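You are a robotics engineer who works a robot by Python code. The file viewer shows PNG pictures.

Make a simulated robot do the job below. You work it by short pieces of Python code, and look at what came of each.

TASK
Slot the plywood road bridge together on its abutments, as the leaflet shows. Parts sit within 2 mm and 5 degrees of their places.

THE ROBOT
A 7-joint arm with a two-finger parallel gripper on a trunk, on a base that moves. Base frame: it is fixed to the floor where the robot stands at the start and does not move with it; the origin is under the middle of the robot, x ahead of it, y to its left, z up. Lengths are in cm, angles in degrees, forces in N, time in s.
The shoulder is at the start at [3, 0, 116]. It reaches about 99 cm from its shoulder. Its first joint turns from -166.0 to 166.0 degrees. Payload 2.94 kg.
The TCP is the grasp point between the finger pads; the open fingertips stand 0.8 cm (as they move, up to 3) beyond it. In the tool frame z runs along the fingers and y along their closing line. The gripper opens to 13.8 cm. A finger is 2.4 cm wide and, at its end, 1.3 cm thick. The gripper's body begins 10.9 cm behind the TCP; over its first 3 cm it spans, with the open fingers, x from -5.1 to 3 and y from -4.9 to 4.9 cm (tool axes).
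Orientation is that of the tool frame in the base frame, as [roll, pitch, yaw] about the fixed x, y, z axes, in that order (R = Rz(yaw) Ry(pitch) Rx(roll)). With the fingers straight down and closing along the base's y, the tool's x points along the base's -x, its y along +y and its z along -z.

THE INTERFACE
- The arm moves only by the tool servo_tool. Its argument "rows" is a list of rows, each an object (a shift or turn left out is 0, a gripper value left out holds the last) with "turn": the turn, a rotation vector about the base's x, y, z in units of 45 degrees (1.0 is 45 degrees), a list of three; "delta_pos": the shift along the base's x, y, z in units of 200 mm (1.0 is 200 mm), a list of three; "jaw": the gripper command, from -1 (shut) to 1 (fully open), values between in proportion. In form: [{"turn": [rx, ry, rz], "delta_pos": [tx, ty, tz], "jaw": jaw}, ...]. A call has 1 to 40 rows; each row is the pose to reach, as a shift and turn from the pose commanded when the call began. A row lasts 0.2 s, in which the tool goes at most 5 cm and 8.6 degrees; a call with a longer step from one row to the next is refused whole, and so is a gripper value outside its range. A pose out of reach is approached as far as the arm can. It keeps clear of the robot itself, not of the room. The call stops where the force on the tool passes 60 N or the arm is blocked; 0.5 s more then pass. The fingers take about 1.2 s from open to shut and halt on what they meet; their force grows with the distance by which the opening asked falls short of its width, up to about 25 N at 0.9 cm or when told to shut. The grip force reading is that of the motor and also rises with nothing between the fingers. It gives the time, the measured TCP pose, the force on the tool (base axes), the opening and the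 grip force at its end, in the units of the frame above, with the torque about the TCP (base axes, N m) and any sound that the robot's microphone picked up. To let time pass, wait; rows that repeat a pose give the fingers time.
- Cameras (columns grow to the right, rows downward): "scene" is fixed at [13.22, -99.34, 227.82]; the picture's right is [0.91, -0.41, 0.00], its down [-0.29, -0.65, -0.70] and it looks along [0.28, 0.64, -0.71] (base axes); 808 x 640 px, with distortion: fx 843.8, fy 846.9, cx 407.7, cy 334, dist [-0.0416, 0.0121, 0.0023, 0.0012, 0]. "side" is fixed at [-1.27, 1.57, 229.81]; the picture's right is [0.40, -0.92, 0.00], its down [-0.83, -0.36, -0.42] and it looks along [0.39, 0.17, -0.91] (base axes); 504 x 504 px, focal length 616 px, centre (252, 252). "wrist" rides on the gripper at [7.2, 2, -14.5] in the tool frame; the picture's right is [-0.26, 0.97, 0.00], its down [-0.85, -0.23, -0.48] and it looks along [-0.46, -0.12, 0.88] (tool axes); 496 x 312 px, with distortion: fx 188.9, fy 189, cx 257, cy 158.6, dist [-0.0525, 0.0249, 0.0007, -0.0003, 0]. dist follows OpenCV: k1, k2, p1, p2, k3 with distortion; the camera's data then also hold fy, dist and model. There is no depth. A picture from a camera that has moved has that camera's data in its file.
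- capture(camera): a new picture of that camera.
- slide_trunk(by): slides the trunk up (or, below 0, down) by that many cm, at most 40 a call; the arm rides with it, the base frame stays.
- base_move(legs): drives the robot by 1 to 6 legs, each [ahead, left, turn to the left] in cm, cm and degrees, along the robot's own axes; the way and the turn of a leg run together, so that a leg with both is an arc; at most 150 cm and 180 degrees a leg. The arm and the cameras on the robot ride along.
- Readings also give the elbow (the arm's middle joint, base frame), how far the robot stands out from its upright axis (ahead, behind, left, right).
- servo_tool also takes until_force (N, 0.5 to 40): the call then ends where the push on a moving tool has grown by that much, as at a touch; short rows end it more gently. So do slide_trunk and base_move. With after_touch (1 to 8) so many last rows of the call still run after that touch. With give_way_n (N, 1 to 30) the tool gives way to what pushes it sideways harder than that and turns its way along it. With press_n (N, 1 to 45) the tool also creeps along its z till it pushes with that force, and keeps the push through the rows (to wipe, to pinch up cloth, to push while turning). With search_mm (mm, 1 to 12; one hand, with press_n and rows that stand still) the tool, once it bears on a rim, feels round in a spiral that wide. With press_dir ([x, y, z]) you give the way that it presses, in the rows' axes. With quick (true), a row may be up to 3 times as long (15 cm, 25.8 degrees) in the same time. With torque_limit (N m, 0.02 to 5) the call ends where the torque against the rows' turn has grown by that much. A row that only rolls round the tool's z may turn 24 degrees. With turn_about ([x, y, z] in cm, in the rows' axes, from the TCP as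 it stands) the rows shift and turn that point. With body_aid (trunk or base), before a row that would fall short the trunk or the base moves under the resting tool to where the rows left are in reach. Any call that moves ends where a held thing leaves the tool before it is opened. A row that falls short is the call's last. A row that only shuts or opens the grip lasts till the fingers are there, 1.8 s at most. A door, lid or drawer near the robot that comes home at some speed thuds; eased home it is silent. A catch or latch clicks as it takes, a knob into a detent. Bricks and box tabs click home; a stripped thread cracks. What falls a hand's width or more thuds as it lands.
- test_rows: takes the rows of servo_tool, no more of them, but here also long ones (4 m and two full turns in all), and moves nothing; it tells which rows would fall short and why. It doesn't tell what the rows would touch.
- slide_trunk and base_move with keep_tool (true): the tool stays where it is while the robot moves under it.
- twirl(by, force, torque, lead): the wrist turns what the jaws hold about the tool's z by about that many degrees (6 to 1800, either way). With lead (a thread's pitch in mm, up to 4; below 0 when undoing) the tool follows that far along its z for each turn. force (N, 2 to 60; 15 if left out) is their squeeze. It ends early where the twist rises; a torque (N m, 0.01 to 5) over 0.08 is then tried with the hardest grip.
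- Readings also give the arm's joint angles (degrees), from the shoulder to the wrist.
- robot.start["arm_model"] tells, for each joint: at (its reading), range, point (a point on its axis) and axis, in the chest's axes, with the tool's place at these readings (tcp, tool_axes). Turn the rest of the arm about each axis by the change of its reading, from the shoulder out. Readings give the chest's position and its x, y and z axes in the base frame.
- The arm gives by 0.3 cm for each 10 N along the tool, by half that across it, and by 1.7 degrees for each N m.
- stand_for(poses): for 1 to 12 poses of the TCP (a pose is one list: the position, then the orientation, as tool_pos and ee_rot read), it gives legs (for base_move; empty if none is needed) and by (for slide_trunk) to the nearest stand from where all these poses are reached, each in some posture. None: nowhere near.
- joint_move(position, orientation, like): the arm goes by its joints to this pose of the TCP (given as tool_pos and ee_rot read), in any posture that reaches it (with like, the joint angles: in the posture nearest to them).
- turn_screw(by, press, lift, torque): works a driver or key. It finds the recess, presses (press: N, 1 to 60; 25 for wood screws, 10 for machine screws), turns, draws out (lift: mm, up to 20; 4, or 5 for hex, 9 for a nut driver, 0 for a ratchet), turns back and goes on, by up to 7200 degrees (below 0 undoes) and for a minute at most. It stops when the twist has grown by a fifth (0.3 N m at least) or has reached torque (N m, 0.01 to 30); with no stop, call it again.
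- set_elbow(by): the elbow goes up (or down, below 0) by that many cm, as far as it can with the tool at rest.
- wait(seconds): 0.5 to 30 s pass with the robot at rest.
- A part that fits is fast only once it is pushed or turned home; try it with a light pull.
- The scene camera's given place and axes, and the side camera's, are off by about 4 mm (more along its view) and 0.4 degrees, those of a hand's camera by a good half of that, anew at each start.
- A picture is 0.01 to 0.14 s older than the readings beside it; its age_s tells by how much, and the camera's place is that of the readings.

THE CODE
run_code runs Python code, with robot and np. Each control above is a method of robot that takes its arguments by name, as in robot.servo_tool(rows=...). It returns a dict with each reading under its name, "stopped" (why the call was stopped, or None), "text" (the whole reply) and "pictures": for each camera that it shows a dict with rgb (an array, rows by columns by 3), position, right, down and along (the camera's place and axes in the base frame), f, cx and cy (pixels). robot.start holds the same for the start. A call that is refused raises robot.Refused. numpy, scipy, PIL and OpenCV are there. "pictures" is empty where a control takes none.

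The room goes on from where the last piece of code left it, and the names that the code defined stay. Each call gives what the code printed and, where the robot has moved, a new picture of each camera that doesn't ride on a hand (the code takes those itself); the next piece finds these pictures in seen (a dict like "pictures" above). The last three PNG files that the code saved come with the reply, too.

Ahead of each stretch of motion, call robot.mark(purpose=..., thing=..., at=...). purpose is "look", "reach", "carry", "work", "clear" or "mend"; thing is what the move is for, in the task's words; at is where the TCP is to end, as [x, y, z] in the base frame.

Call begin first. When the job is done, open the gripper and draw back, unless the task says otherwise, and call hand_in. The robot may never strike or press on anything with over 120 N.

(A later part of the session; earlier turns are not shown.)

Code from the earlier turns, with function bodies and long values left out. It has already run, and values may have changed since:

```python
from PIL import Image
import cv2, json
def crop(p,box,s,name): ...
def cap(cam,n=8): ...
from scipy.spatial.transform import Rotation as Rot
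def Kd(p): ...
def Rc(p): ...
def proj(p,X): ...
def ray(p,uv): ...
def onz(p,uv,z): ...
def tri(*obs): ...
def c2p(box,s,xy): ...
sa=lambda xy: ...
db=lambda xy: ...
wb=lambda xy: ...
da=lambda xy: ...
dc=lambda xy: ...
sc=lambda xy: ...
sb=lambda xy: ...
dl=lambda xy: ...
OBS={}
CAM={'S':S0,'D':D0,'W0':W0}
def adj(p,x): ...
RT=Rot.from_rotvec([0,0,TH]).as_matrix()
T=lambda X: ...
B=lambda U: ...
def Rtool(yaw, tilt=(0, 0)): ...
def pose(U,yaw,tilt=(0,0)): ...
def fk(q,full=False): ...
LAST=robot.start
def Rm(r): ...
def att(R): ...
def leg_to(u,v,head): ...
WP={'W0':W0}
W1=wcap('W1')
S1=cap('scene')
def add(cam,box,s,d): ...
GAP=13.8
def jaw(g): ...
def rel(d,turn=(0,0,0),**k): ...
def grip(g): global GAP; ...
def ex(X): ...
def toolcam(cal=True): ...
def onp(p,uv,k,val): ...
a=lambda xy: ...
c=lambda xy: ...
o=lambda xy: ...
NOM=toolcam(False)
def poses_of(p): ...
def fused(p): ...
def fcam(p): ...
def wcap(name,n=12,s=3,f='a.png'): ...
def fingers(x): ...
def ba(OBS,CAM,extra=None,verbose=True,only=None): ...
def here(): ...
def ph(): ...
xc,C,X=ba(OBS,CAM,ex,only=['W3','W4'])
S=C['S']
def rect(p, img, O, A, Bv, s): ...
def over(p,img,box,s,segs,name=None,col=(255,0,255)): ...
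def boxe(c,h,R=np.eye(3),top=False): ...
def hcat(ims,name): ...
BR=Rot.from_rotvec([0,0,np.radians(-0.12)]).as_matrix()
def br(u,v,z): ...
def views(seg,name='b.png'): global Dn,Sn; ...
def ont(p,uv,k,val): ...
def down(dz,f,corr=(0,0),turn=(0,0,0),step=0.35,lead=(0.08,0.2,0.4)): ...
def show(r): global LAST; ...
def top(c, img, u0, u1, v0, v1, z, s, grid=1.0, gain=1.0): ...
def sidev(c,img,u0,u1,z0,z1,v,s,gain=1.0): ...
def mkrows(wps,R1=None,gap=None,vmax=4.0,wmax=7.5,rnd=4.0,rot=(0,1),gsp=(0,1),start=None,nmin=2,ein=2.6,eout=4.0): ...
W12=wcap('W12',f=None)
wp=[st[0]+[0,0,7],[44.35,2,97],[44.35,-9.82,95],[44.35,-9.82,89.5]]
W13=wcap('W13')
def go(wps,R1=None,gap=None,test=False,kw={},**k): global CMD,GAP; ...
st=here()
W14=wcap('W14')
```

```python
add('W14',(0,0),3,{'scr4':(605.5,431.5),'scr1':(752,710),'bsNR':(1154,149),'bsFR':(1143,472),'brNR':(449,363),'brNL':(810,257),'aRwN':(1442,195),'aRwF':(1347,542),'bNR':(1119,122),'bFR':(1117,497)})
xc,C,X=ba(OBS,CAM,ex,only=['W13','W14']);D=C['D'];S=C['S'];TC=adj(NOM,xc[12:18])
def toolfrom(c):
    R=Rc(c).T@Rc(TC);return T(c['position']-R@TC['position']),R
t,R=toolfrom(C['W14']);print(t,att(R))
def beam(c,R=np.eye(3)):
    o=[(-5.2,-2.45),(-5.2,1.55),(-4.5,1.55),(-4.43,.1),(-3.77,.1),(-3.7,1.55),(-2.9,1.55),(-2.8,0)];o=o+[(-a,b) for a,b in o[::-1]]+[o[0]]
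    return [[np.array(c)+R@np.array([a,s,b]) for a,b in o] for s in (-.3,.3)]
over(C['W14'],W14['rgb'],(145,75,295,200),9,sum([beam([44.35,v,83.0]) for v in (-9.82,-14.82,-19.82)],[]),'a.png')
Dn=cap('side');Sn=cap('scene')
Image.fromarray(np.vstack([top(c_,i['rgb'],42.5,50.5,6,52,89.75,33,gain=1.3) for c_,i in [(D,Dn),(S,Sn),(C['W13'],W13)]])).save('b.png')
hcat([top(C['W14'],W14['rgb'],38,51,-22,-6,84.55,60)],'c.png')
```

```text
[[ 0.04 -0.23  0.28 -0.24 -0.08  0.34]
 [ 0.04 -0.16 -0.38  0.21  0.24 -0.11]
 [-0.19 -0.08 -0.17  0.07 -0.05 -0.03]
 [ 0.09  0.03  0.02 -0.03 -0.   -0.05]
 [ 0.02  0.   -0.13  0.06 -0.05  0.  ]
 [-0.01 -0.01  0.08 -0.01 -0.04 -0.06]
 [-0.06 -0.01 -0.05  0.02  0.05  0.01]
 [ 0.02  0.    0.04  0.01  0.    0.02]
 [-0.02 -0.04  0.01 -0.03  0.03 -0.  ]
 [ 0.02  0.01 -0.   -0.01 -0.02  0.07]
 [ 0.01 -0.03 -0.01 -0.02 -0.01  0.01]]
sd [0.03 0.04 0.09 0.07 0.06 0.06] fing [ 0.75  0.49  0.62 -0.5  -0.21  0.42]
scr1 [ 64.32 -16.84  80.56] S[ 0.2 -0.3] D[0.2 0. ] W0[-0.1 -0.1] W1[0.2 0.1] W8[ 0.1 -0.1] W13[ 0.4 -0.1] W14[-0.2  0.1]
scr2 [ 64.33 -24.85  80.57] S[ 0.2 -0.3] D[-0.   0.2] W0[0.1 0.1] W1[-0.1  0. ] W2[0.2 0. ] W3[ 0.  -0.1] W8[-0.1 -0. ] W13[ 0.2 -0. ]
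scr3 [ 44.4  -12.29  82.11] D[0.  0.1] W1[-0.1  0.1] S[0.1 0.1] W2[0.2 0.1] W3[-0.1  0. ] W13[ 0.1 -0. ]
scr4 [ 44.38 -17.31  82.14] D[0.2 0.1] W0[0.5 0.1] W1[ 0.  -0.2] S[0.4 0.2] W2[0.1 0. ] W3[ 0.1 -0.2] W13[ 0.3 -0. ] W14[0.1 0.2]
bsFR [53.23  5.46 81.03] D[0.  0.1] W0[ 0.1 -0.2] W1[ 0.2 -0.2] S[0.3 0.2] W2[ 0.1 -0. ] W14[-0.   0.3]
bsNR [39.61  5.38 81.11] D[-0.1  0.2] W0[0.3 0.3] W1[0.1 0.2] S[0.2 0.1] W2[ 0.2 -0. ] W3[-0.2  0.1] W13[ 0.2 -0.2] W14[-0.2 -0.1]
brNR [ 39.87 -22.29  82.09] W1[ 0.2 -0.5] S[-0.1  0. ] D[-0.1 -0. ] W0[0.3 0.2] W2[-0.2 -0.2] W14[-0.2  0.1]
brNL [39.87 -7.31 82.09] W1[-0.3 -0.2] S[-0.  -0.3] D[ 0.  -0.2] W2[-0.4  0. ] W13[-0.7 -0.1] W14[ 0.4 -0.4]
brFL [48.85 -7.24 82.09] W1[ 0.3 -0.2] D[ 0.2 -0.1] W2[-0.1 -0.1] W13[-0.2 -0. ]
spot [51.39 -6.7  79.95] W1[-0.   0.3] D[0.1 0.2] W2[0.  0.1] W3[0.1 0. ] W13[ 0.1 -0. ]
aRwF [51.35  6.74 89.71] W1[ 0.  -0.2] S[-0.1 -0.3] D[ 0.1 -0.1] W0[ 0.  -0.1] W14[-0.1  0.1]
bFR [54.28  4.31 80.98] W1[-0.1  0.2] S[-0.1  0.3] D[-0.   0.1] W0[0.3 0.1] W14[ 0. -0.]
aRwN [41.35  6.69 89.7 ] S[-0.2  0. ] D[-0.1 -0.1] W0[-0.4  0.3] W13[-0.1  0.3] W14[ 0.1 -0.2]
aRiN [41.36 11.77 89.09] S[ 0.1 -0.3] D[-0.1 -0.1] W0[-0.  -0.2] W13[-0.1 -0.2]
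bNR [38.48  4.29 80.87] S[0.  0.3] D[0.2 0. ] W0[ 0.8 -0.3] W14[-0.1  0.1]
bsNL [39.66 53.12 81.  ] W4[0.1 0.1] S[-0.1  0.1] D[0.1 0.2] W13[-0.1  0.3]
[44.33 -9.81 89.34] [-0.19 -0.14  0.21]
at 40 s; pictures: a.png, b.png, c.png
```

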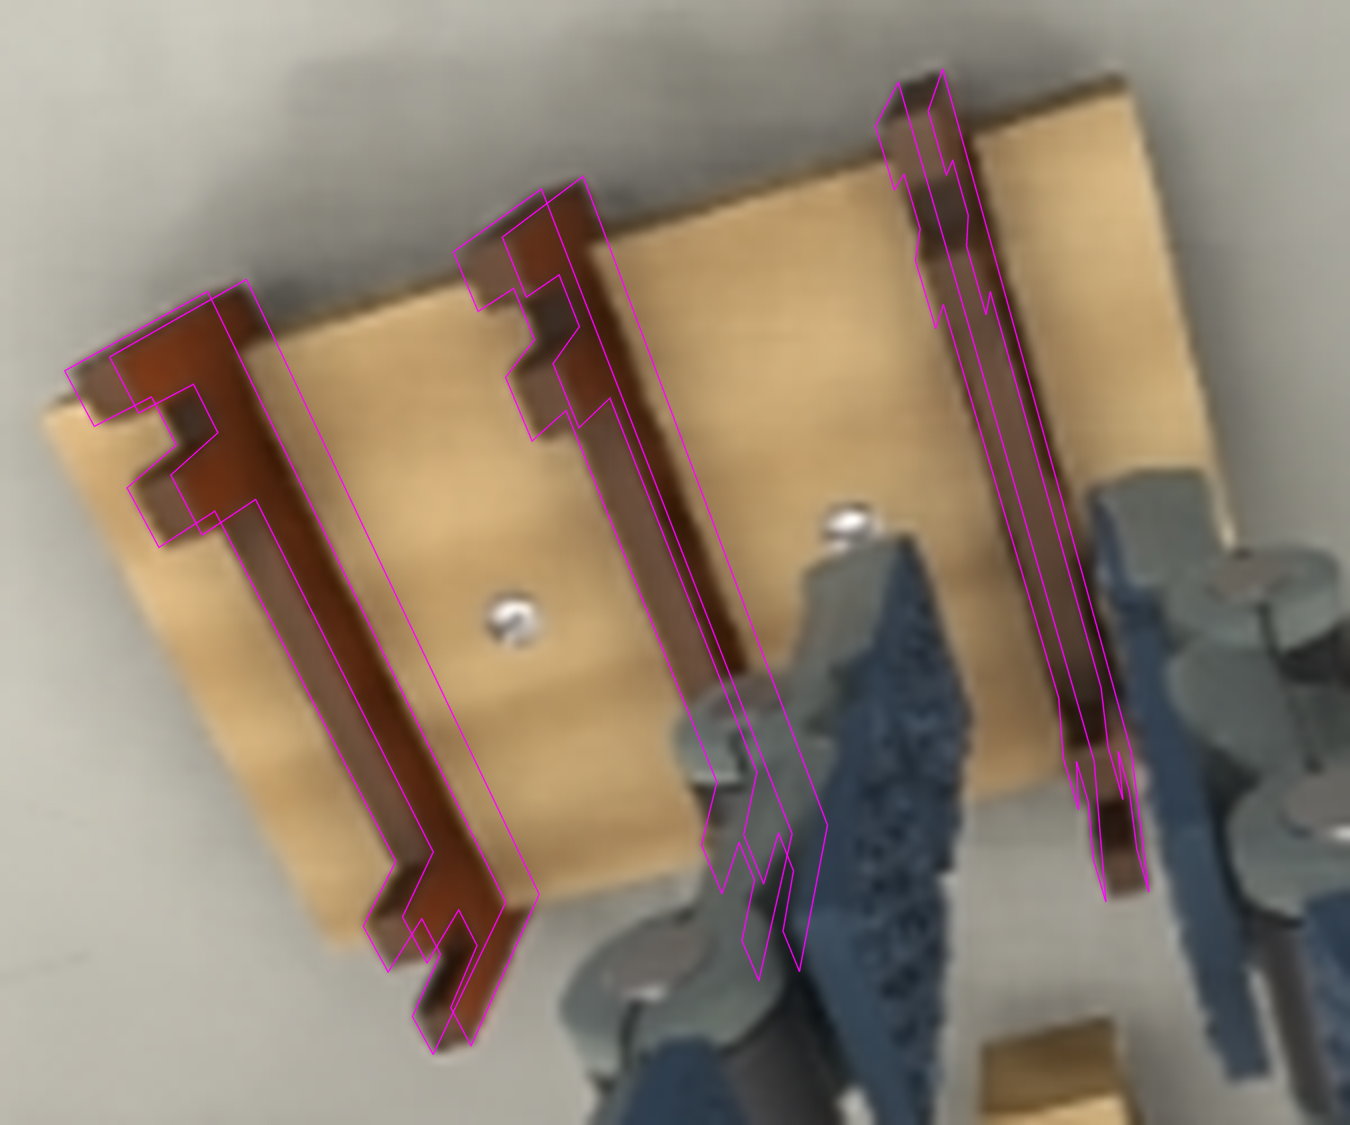

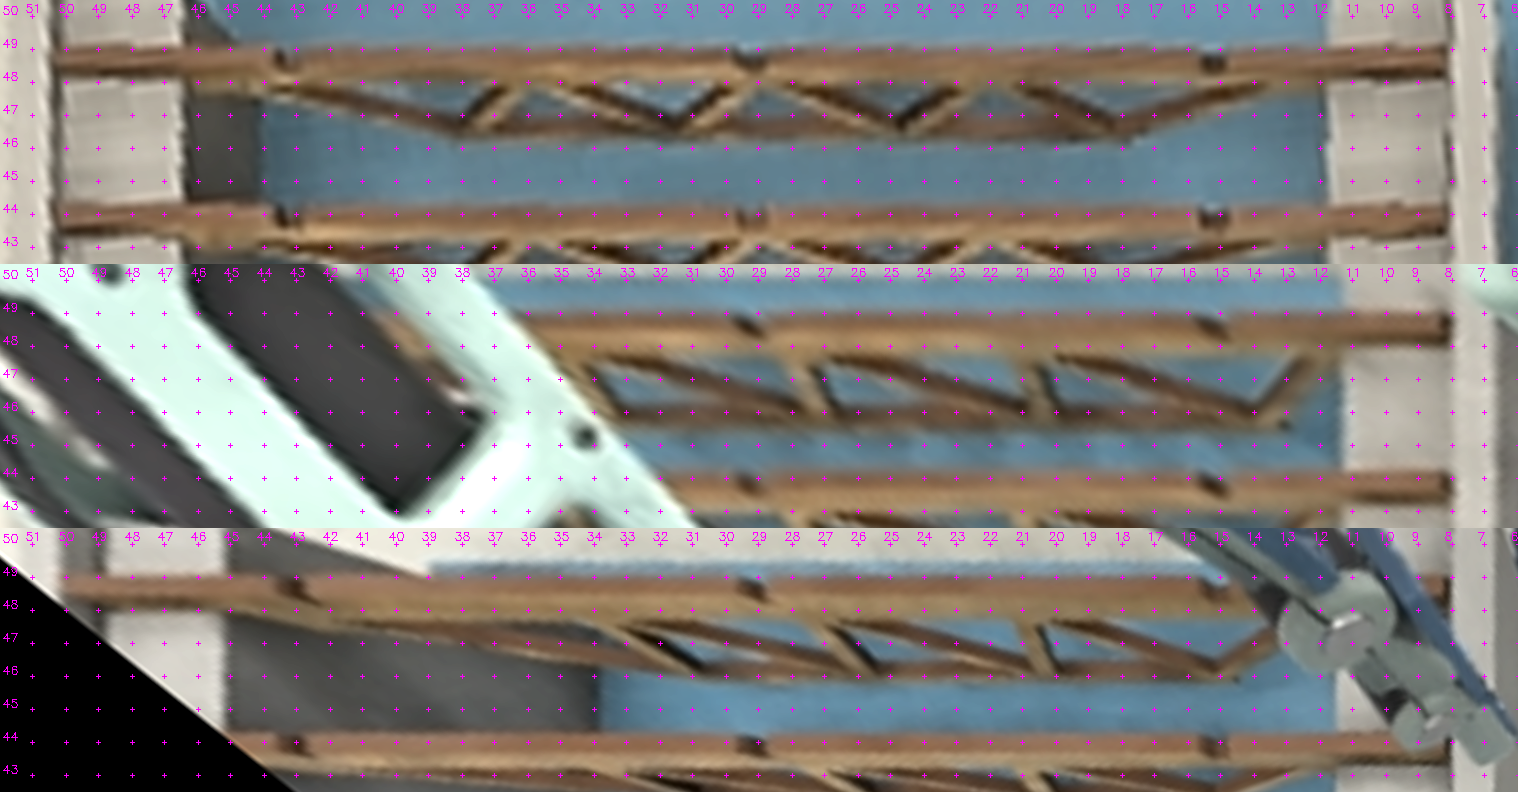

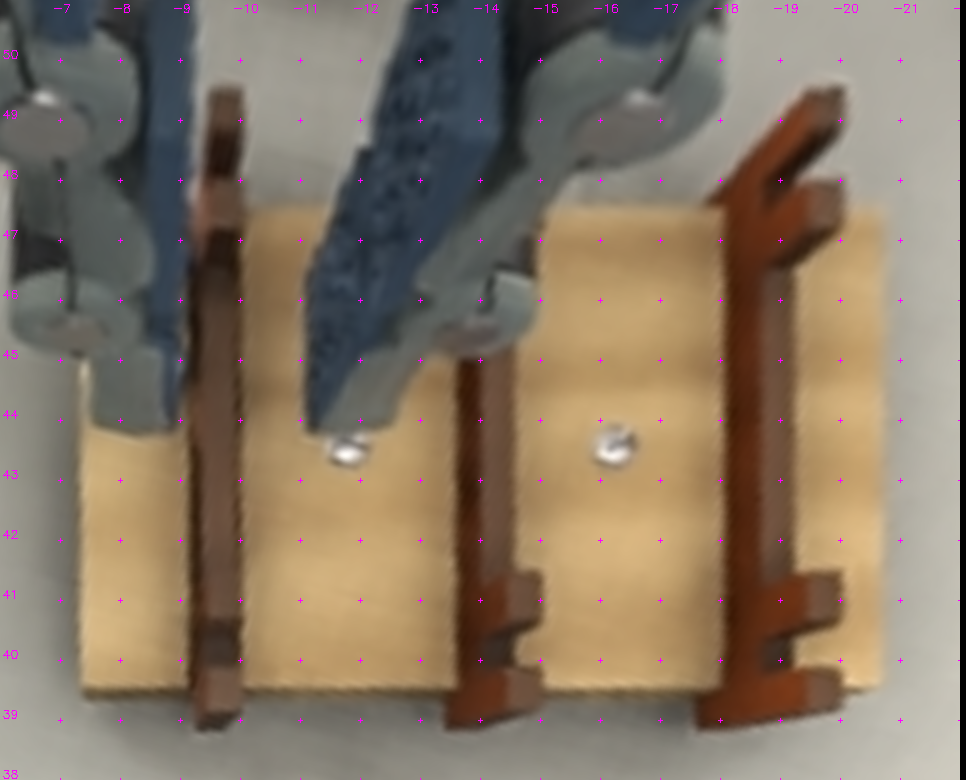

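```python
BC=np.array([46.37,29.18,0])
down(4.1,4,(0.03,0.05),(0.1,-0.1,0.15),step=0.5,lead=())
ph();grip(0);G=ph()
W15=wcap('W15',f=None)
over(C['W15'],W15['rgb'],(190,75,320,215),9,beam([44.36,-9.77,83.0]),'a.png')
Sn=cap('scene');crop(Sn,(315,420,410,522),11,'b.png')
```

```text
t 42.2 U [44.29 -9.82 85.26] yaw,tu,tv [0.3 0.3 0. ] F [ 0.48 -0.46  1.5 ] M [ 0.03  0.01 -0.01] gap 1.89 0.0 stop None
   q [9.3, 28.5, -1.8, 139.9, 5.8, 11.7, -17.1] chest [ 11.33  -4.08 116.17] [] []
here [44.33 -9.84 85.34] [ 0.28  0.34 -0.02]
t 43.0 U [44.3  -9.82 85.27] yaw,tu,tv [ 0.3  0.3 -0.1] F [ 0.64 -0.3  -0.7 ] M [ 0.01  0.02 -0.03] gap 0.61 24.8 stop None
   q [9.3, 28.5, -1.8, 139.9, 5.8, 11.6, -17.1] chest [ 11.32  -4.08 116.17] [('mean force', [0.03, -0.03, -0.09])] []
here [44.35 -9.85 85.35] [ 0.28  0.33 -0.1 ]
W15
   [44.3  -9.82 85.27  0.3   0.3  -0.1 ]
   [44.36 -9.81 85.38  0.26  0.4  -0.05]
   [44.37 -9.92 85.38  0.28  0.28 -0.14]
at 43 s; pictures: scene, side, a.png, b.png
```

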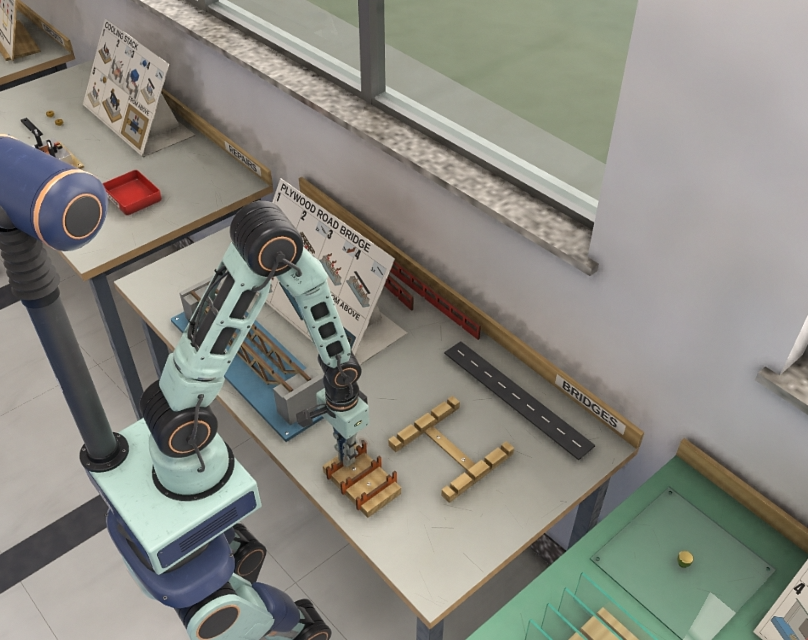

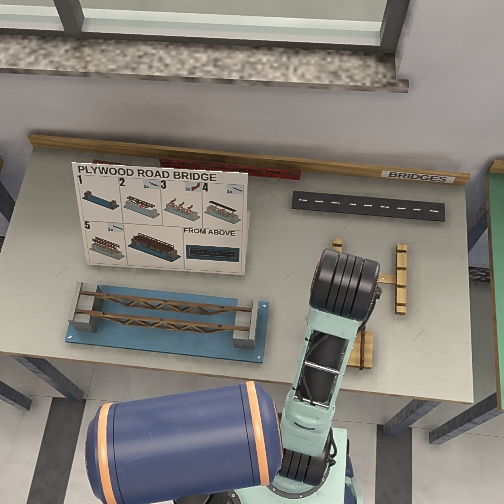

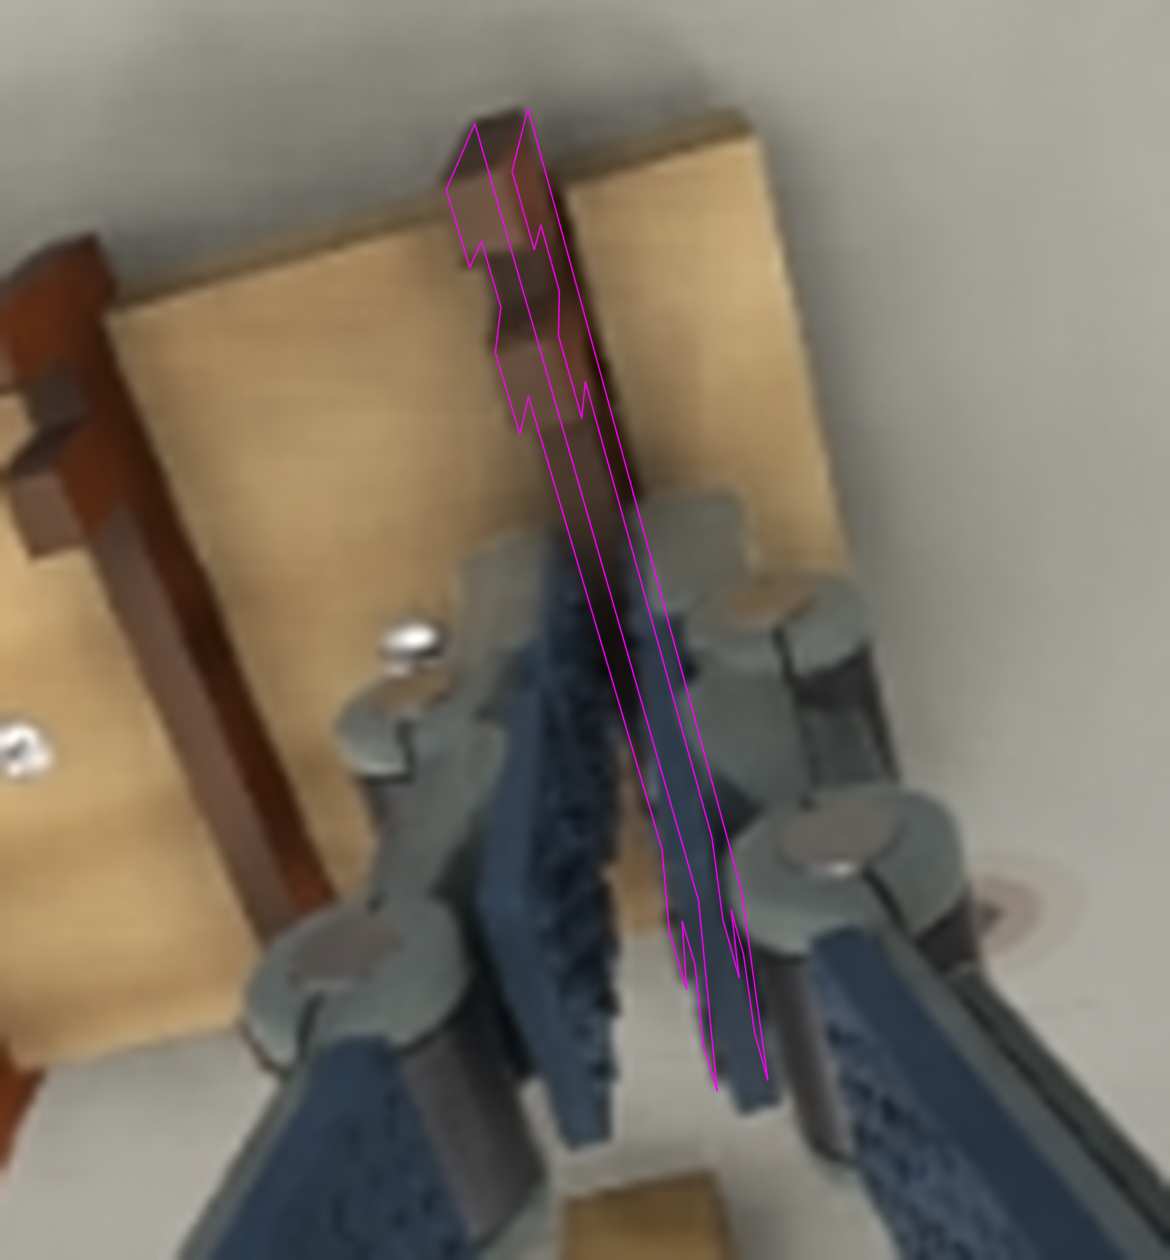

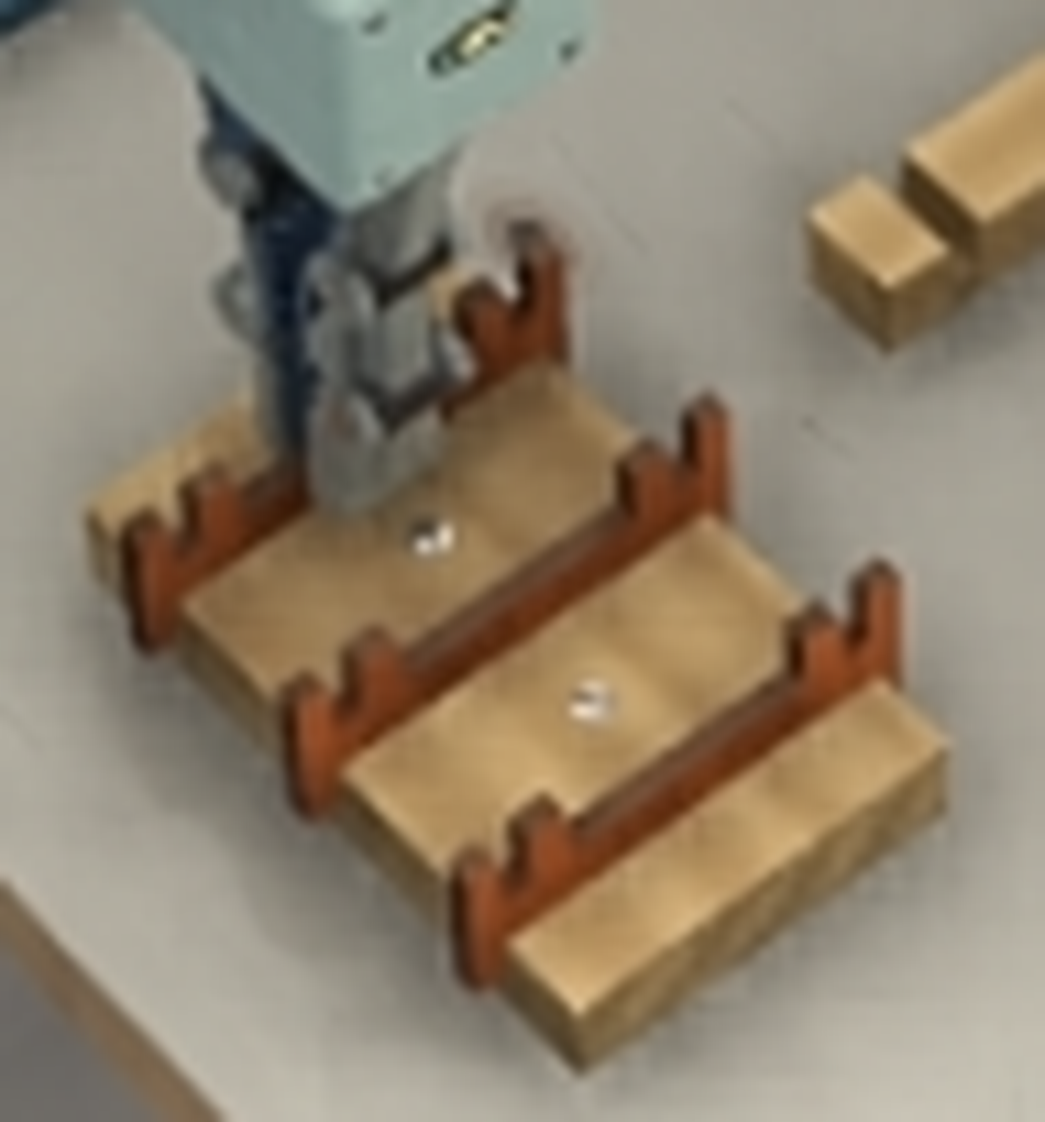

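```python
def carry_beam(name,vb):
    tg=br(0,vb,95.7)
    robot.mark(purpose='carry',thing=name,at=B(br(0,vb,92.5)).tolist())
    st=here()
    go([np.r_[st[0][:2],99],np.r_[tg[:2],99],tg],Rtool(-0.12),start=st,rnd=6)
carry_beam('first cross beam',14)
W16=wcap('W16')
def trusses(z=89.75):
    o=[]
    for u in (-2.4,2.4):
        for v0,v1 in [(-21,-14.45),(-13.55,-.45),(.45,13.55),(14.45,21)]: o+=boxe(br(u,(v0+v1)/2,z-1),[.3,(v1-v0)/2,1],BR,top=True)
    return o
def beamcheck(n):
    t,R=toolfrom(C[n]);print('tool',t,att(R));Rt=RT.T@R@np.diag([-1.,1,-1])
    hcat([over(C[n],WP[n]['rgb'],(190,75,320,215),6,beam(t+Rt@[0,0,-2.35],Rt)+trusses()),top(C[n],WP[n]['rgb'],40,52,t[1]-7,t[1]+7,89.75,60,gain=1.3)],'b.png')
beamcheck('W16')
Sn=cap('scene');Dn=cap('side');hcat([over(S,Sn['rgb'],(180,250,260,330),9,[]),over(D,Dn['rgb'],(60,265,140,345),9,[])],'c.png')
```

```text
t 47.4 U [46.44 43.1  95.63] yaw,tu,tv [-0.3 -0.1 -0.2] F [ 0.06  0.19 -0.3 ] M [0.02 0.02 0.01] gap 0.61 24.0 stop None
   q [-48.2, 42.7, 12.1, 83.7, -10.3, 54.7, 63.2] chest [ 11.32  -4.07 116.17] [] []
W16
   [46.44 43.1  95.63 -0.3  -0.1  -0.2 ]
   [46.43 43.18 95.61 -0.25 -0.15 -0.18]
   [46.38 43.12 95.66 -0.31 -0.13 -0.18]
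tool [46.43 43.14 95.62] [-0.27 -0.13 -0.19]
at 47 s; pictures: scene, side, a.png, b.png, c.png
```

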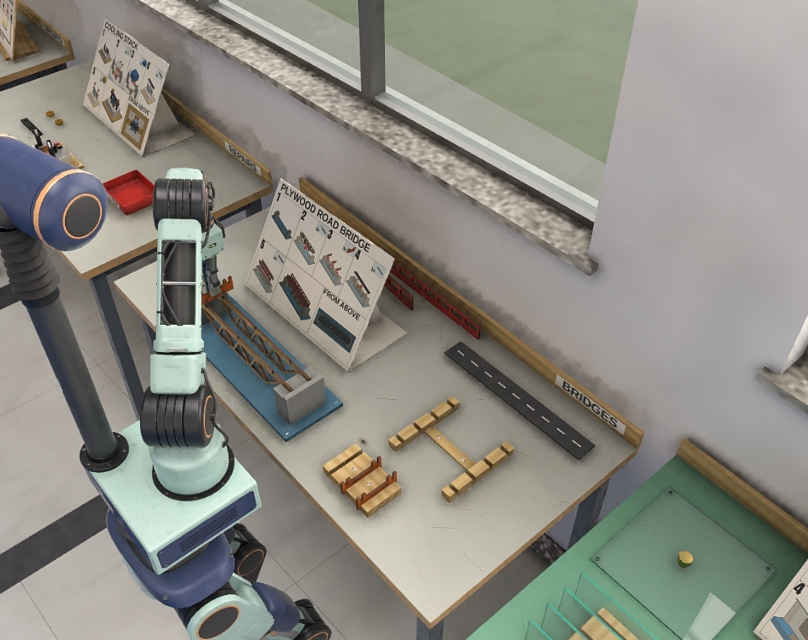

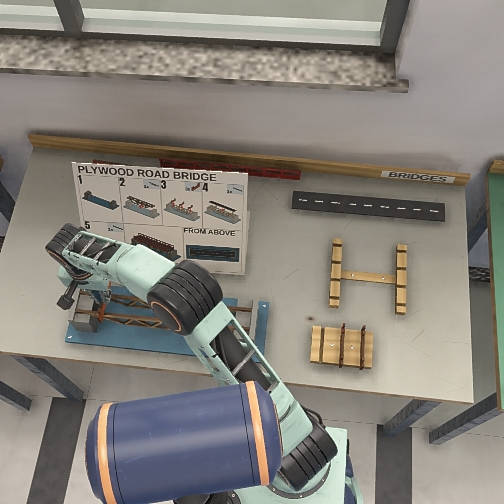

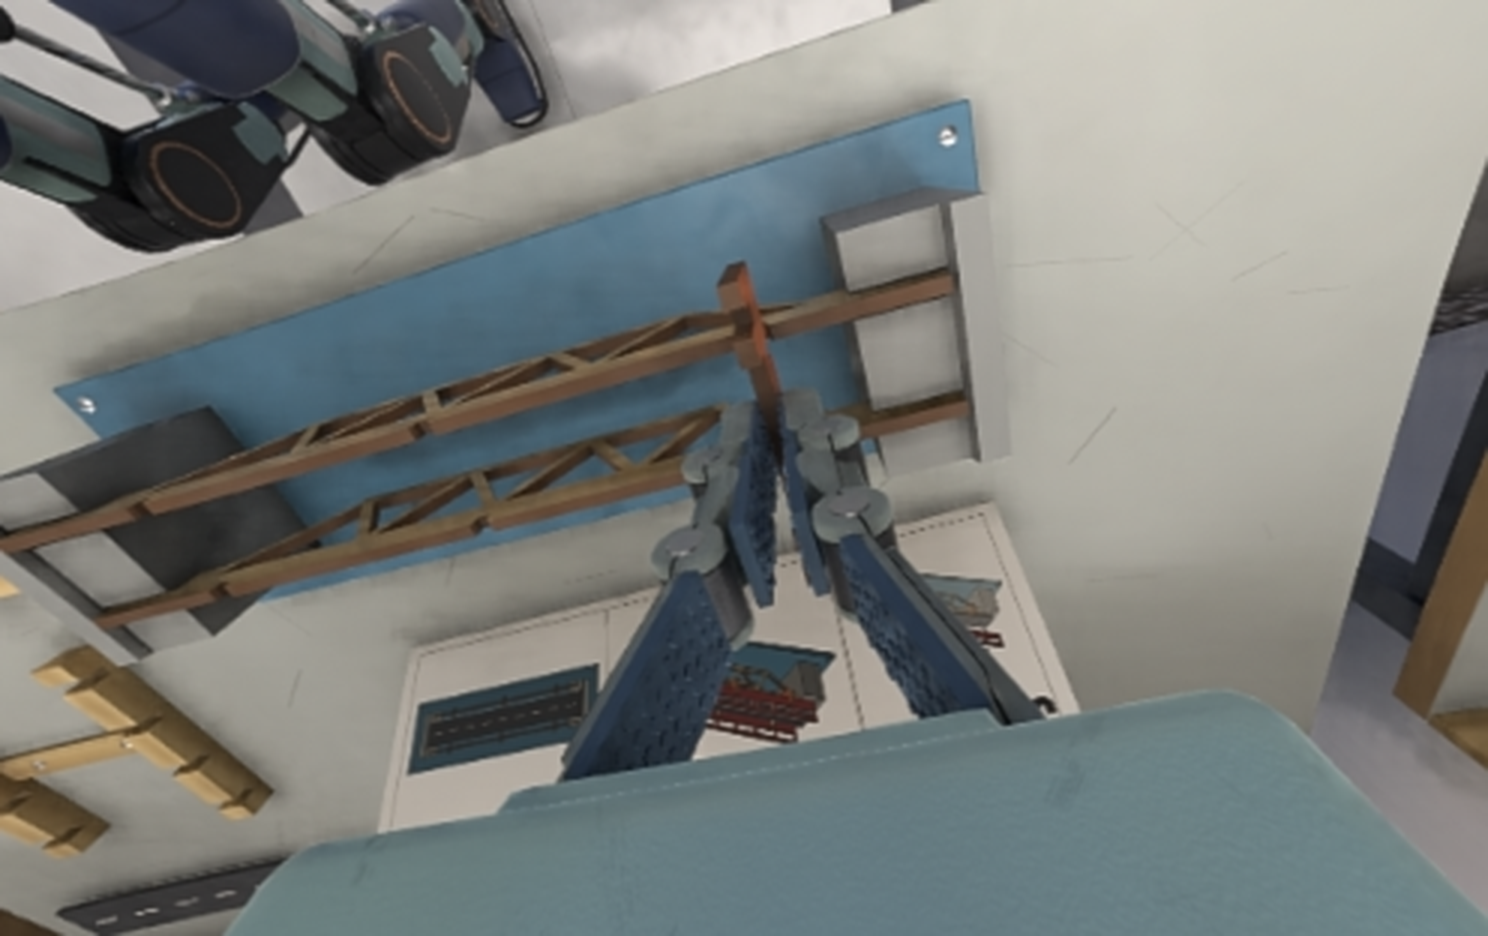

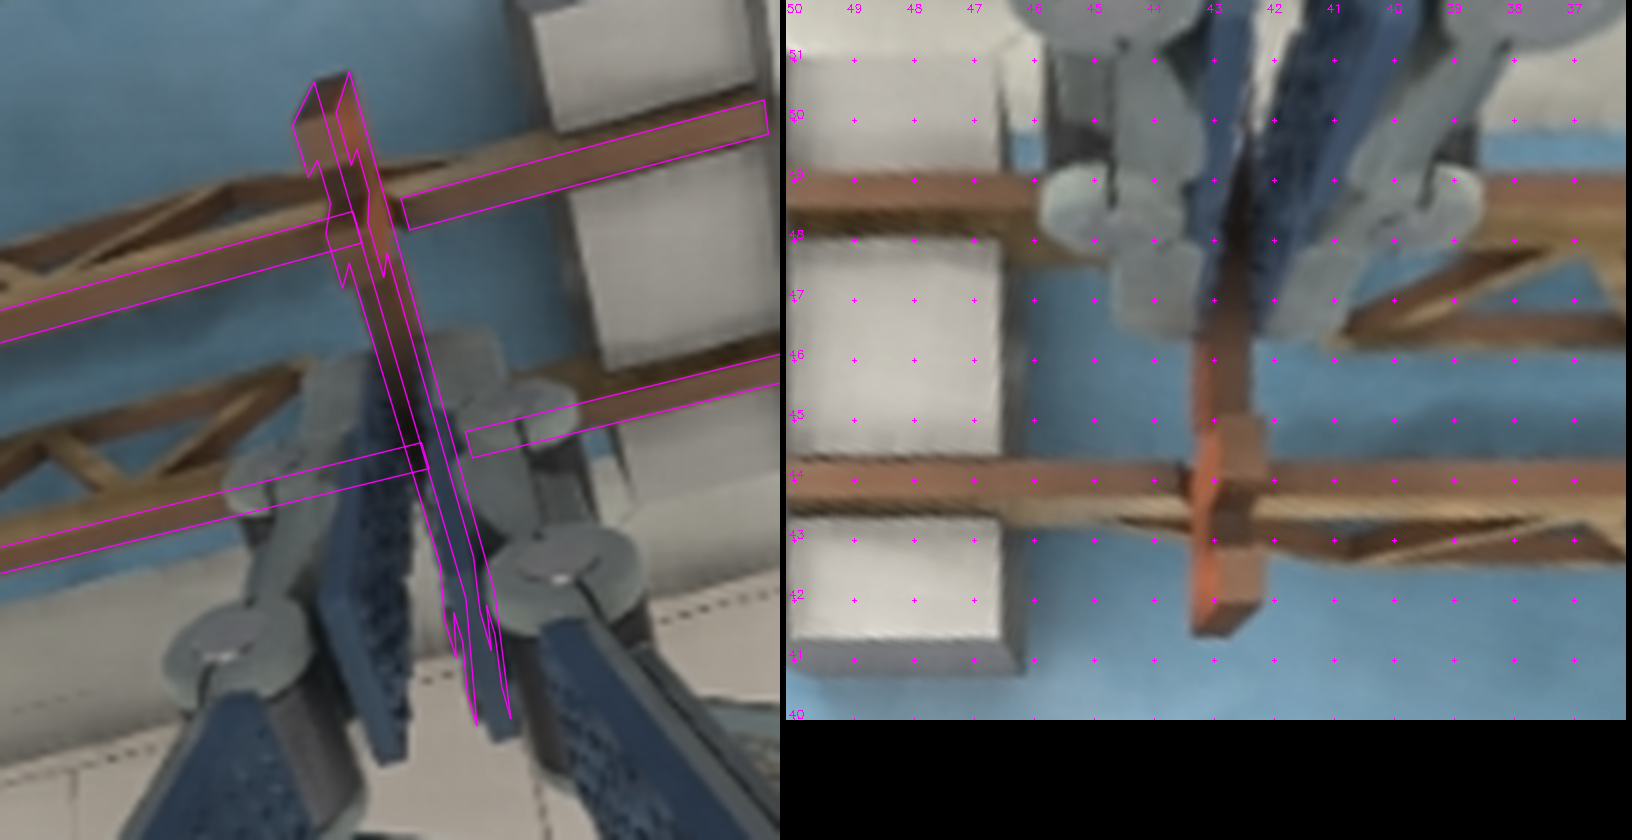

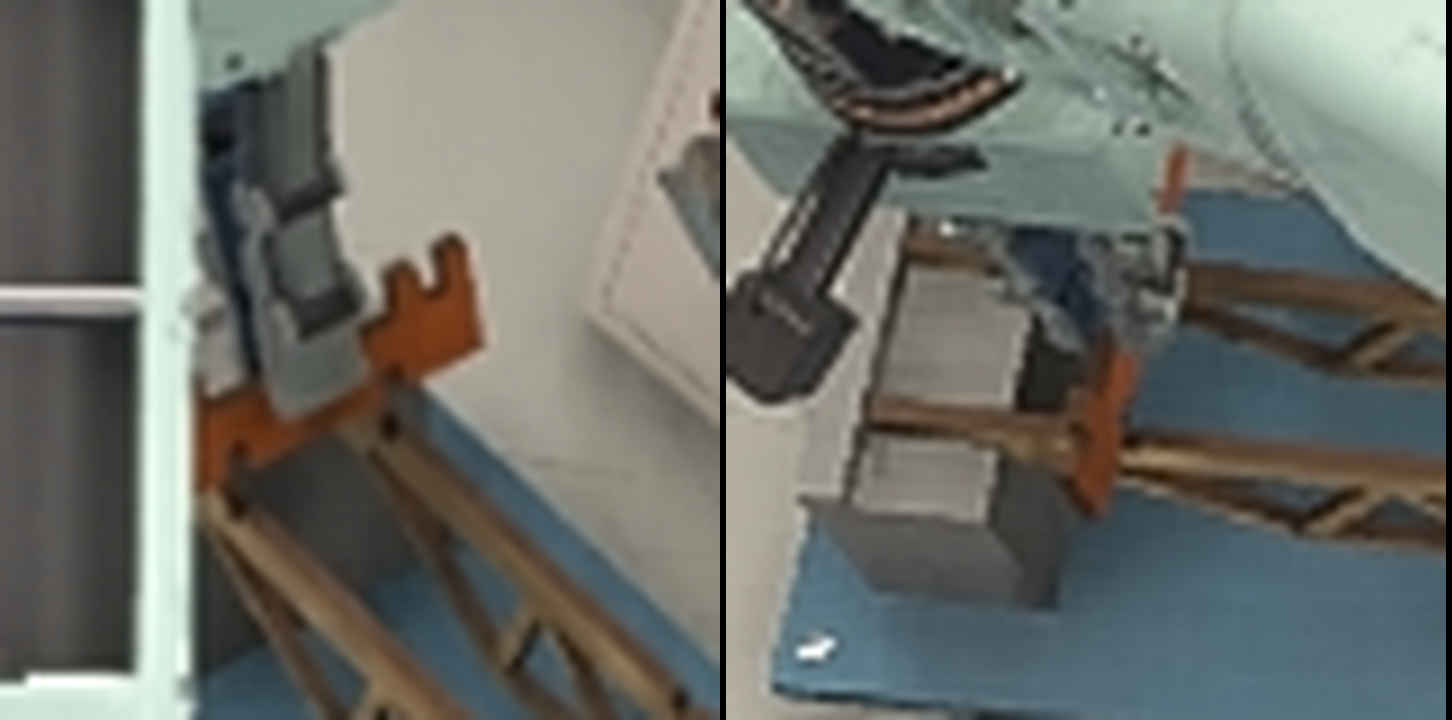

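```python
add('W16',(0,0),3,{'bsNL':(948.5,137),'bsNR':(87,405),'bNL':(970,101),'aLiN':(835,234),'aLwF':(1012,455),'scr1':(128,743),'scr2':(40,764.5),'lfBR':(411,647)})
down(3.3,9,(0,0.0),(0,0,0.1),lead=())
t,R=ph();W17=wcap('W17');beamcheck('W17')
Sn=cap('scene');Dn=cap('side');hcat([over(S,Sn['rgb'],(180,250,260,330),9,[]),over(D,Dn['rgb'],(60,265,140,345),9,[])],'c.png')
```

```text
t 49.6 U [46.44 43.2  92.7 ] yaw,tu,tv [-0.3 -0.  -0.3] F [-0.46 -0.8   7.1 ] M [-0.06  0.03 -0.01] gap 0.61 24.5 stop None
   q [-48.6, 45.2, 11.5, 84.4, -10.8, 51.4, 63.6] chest [ 11.36  -4.08 116.13] [] []
here [46.42 43.17 92.77] [-0.31 -0.03 -0.28]
W17
   [46.44 43.2  92.7  -0.3  -0.   -0.3 ]
   [46.35 43.16 92.82 -0.3  -0.04 -0.23]
   [46.47 43.17 92.79 -0.33 -0.04 -0.32]
tool [46.39 43.18 92.76] [-0.3  -0.02 -0.27]
at 50 s; pictures: scene, side, a.png, b.png, c.png
```

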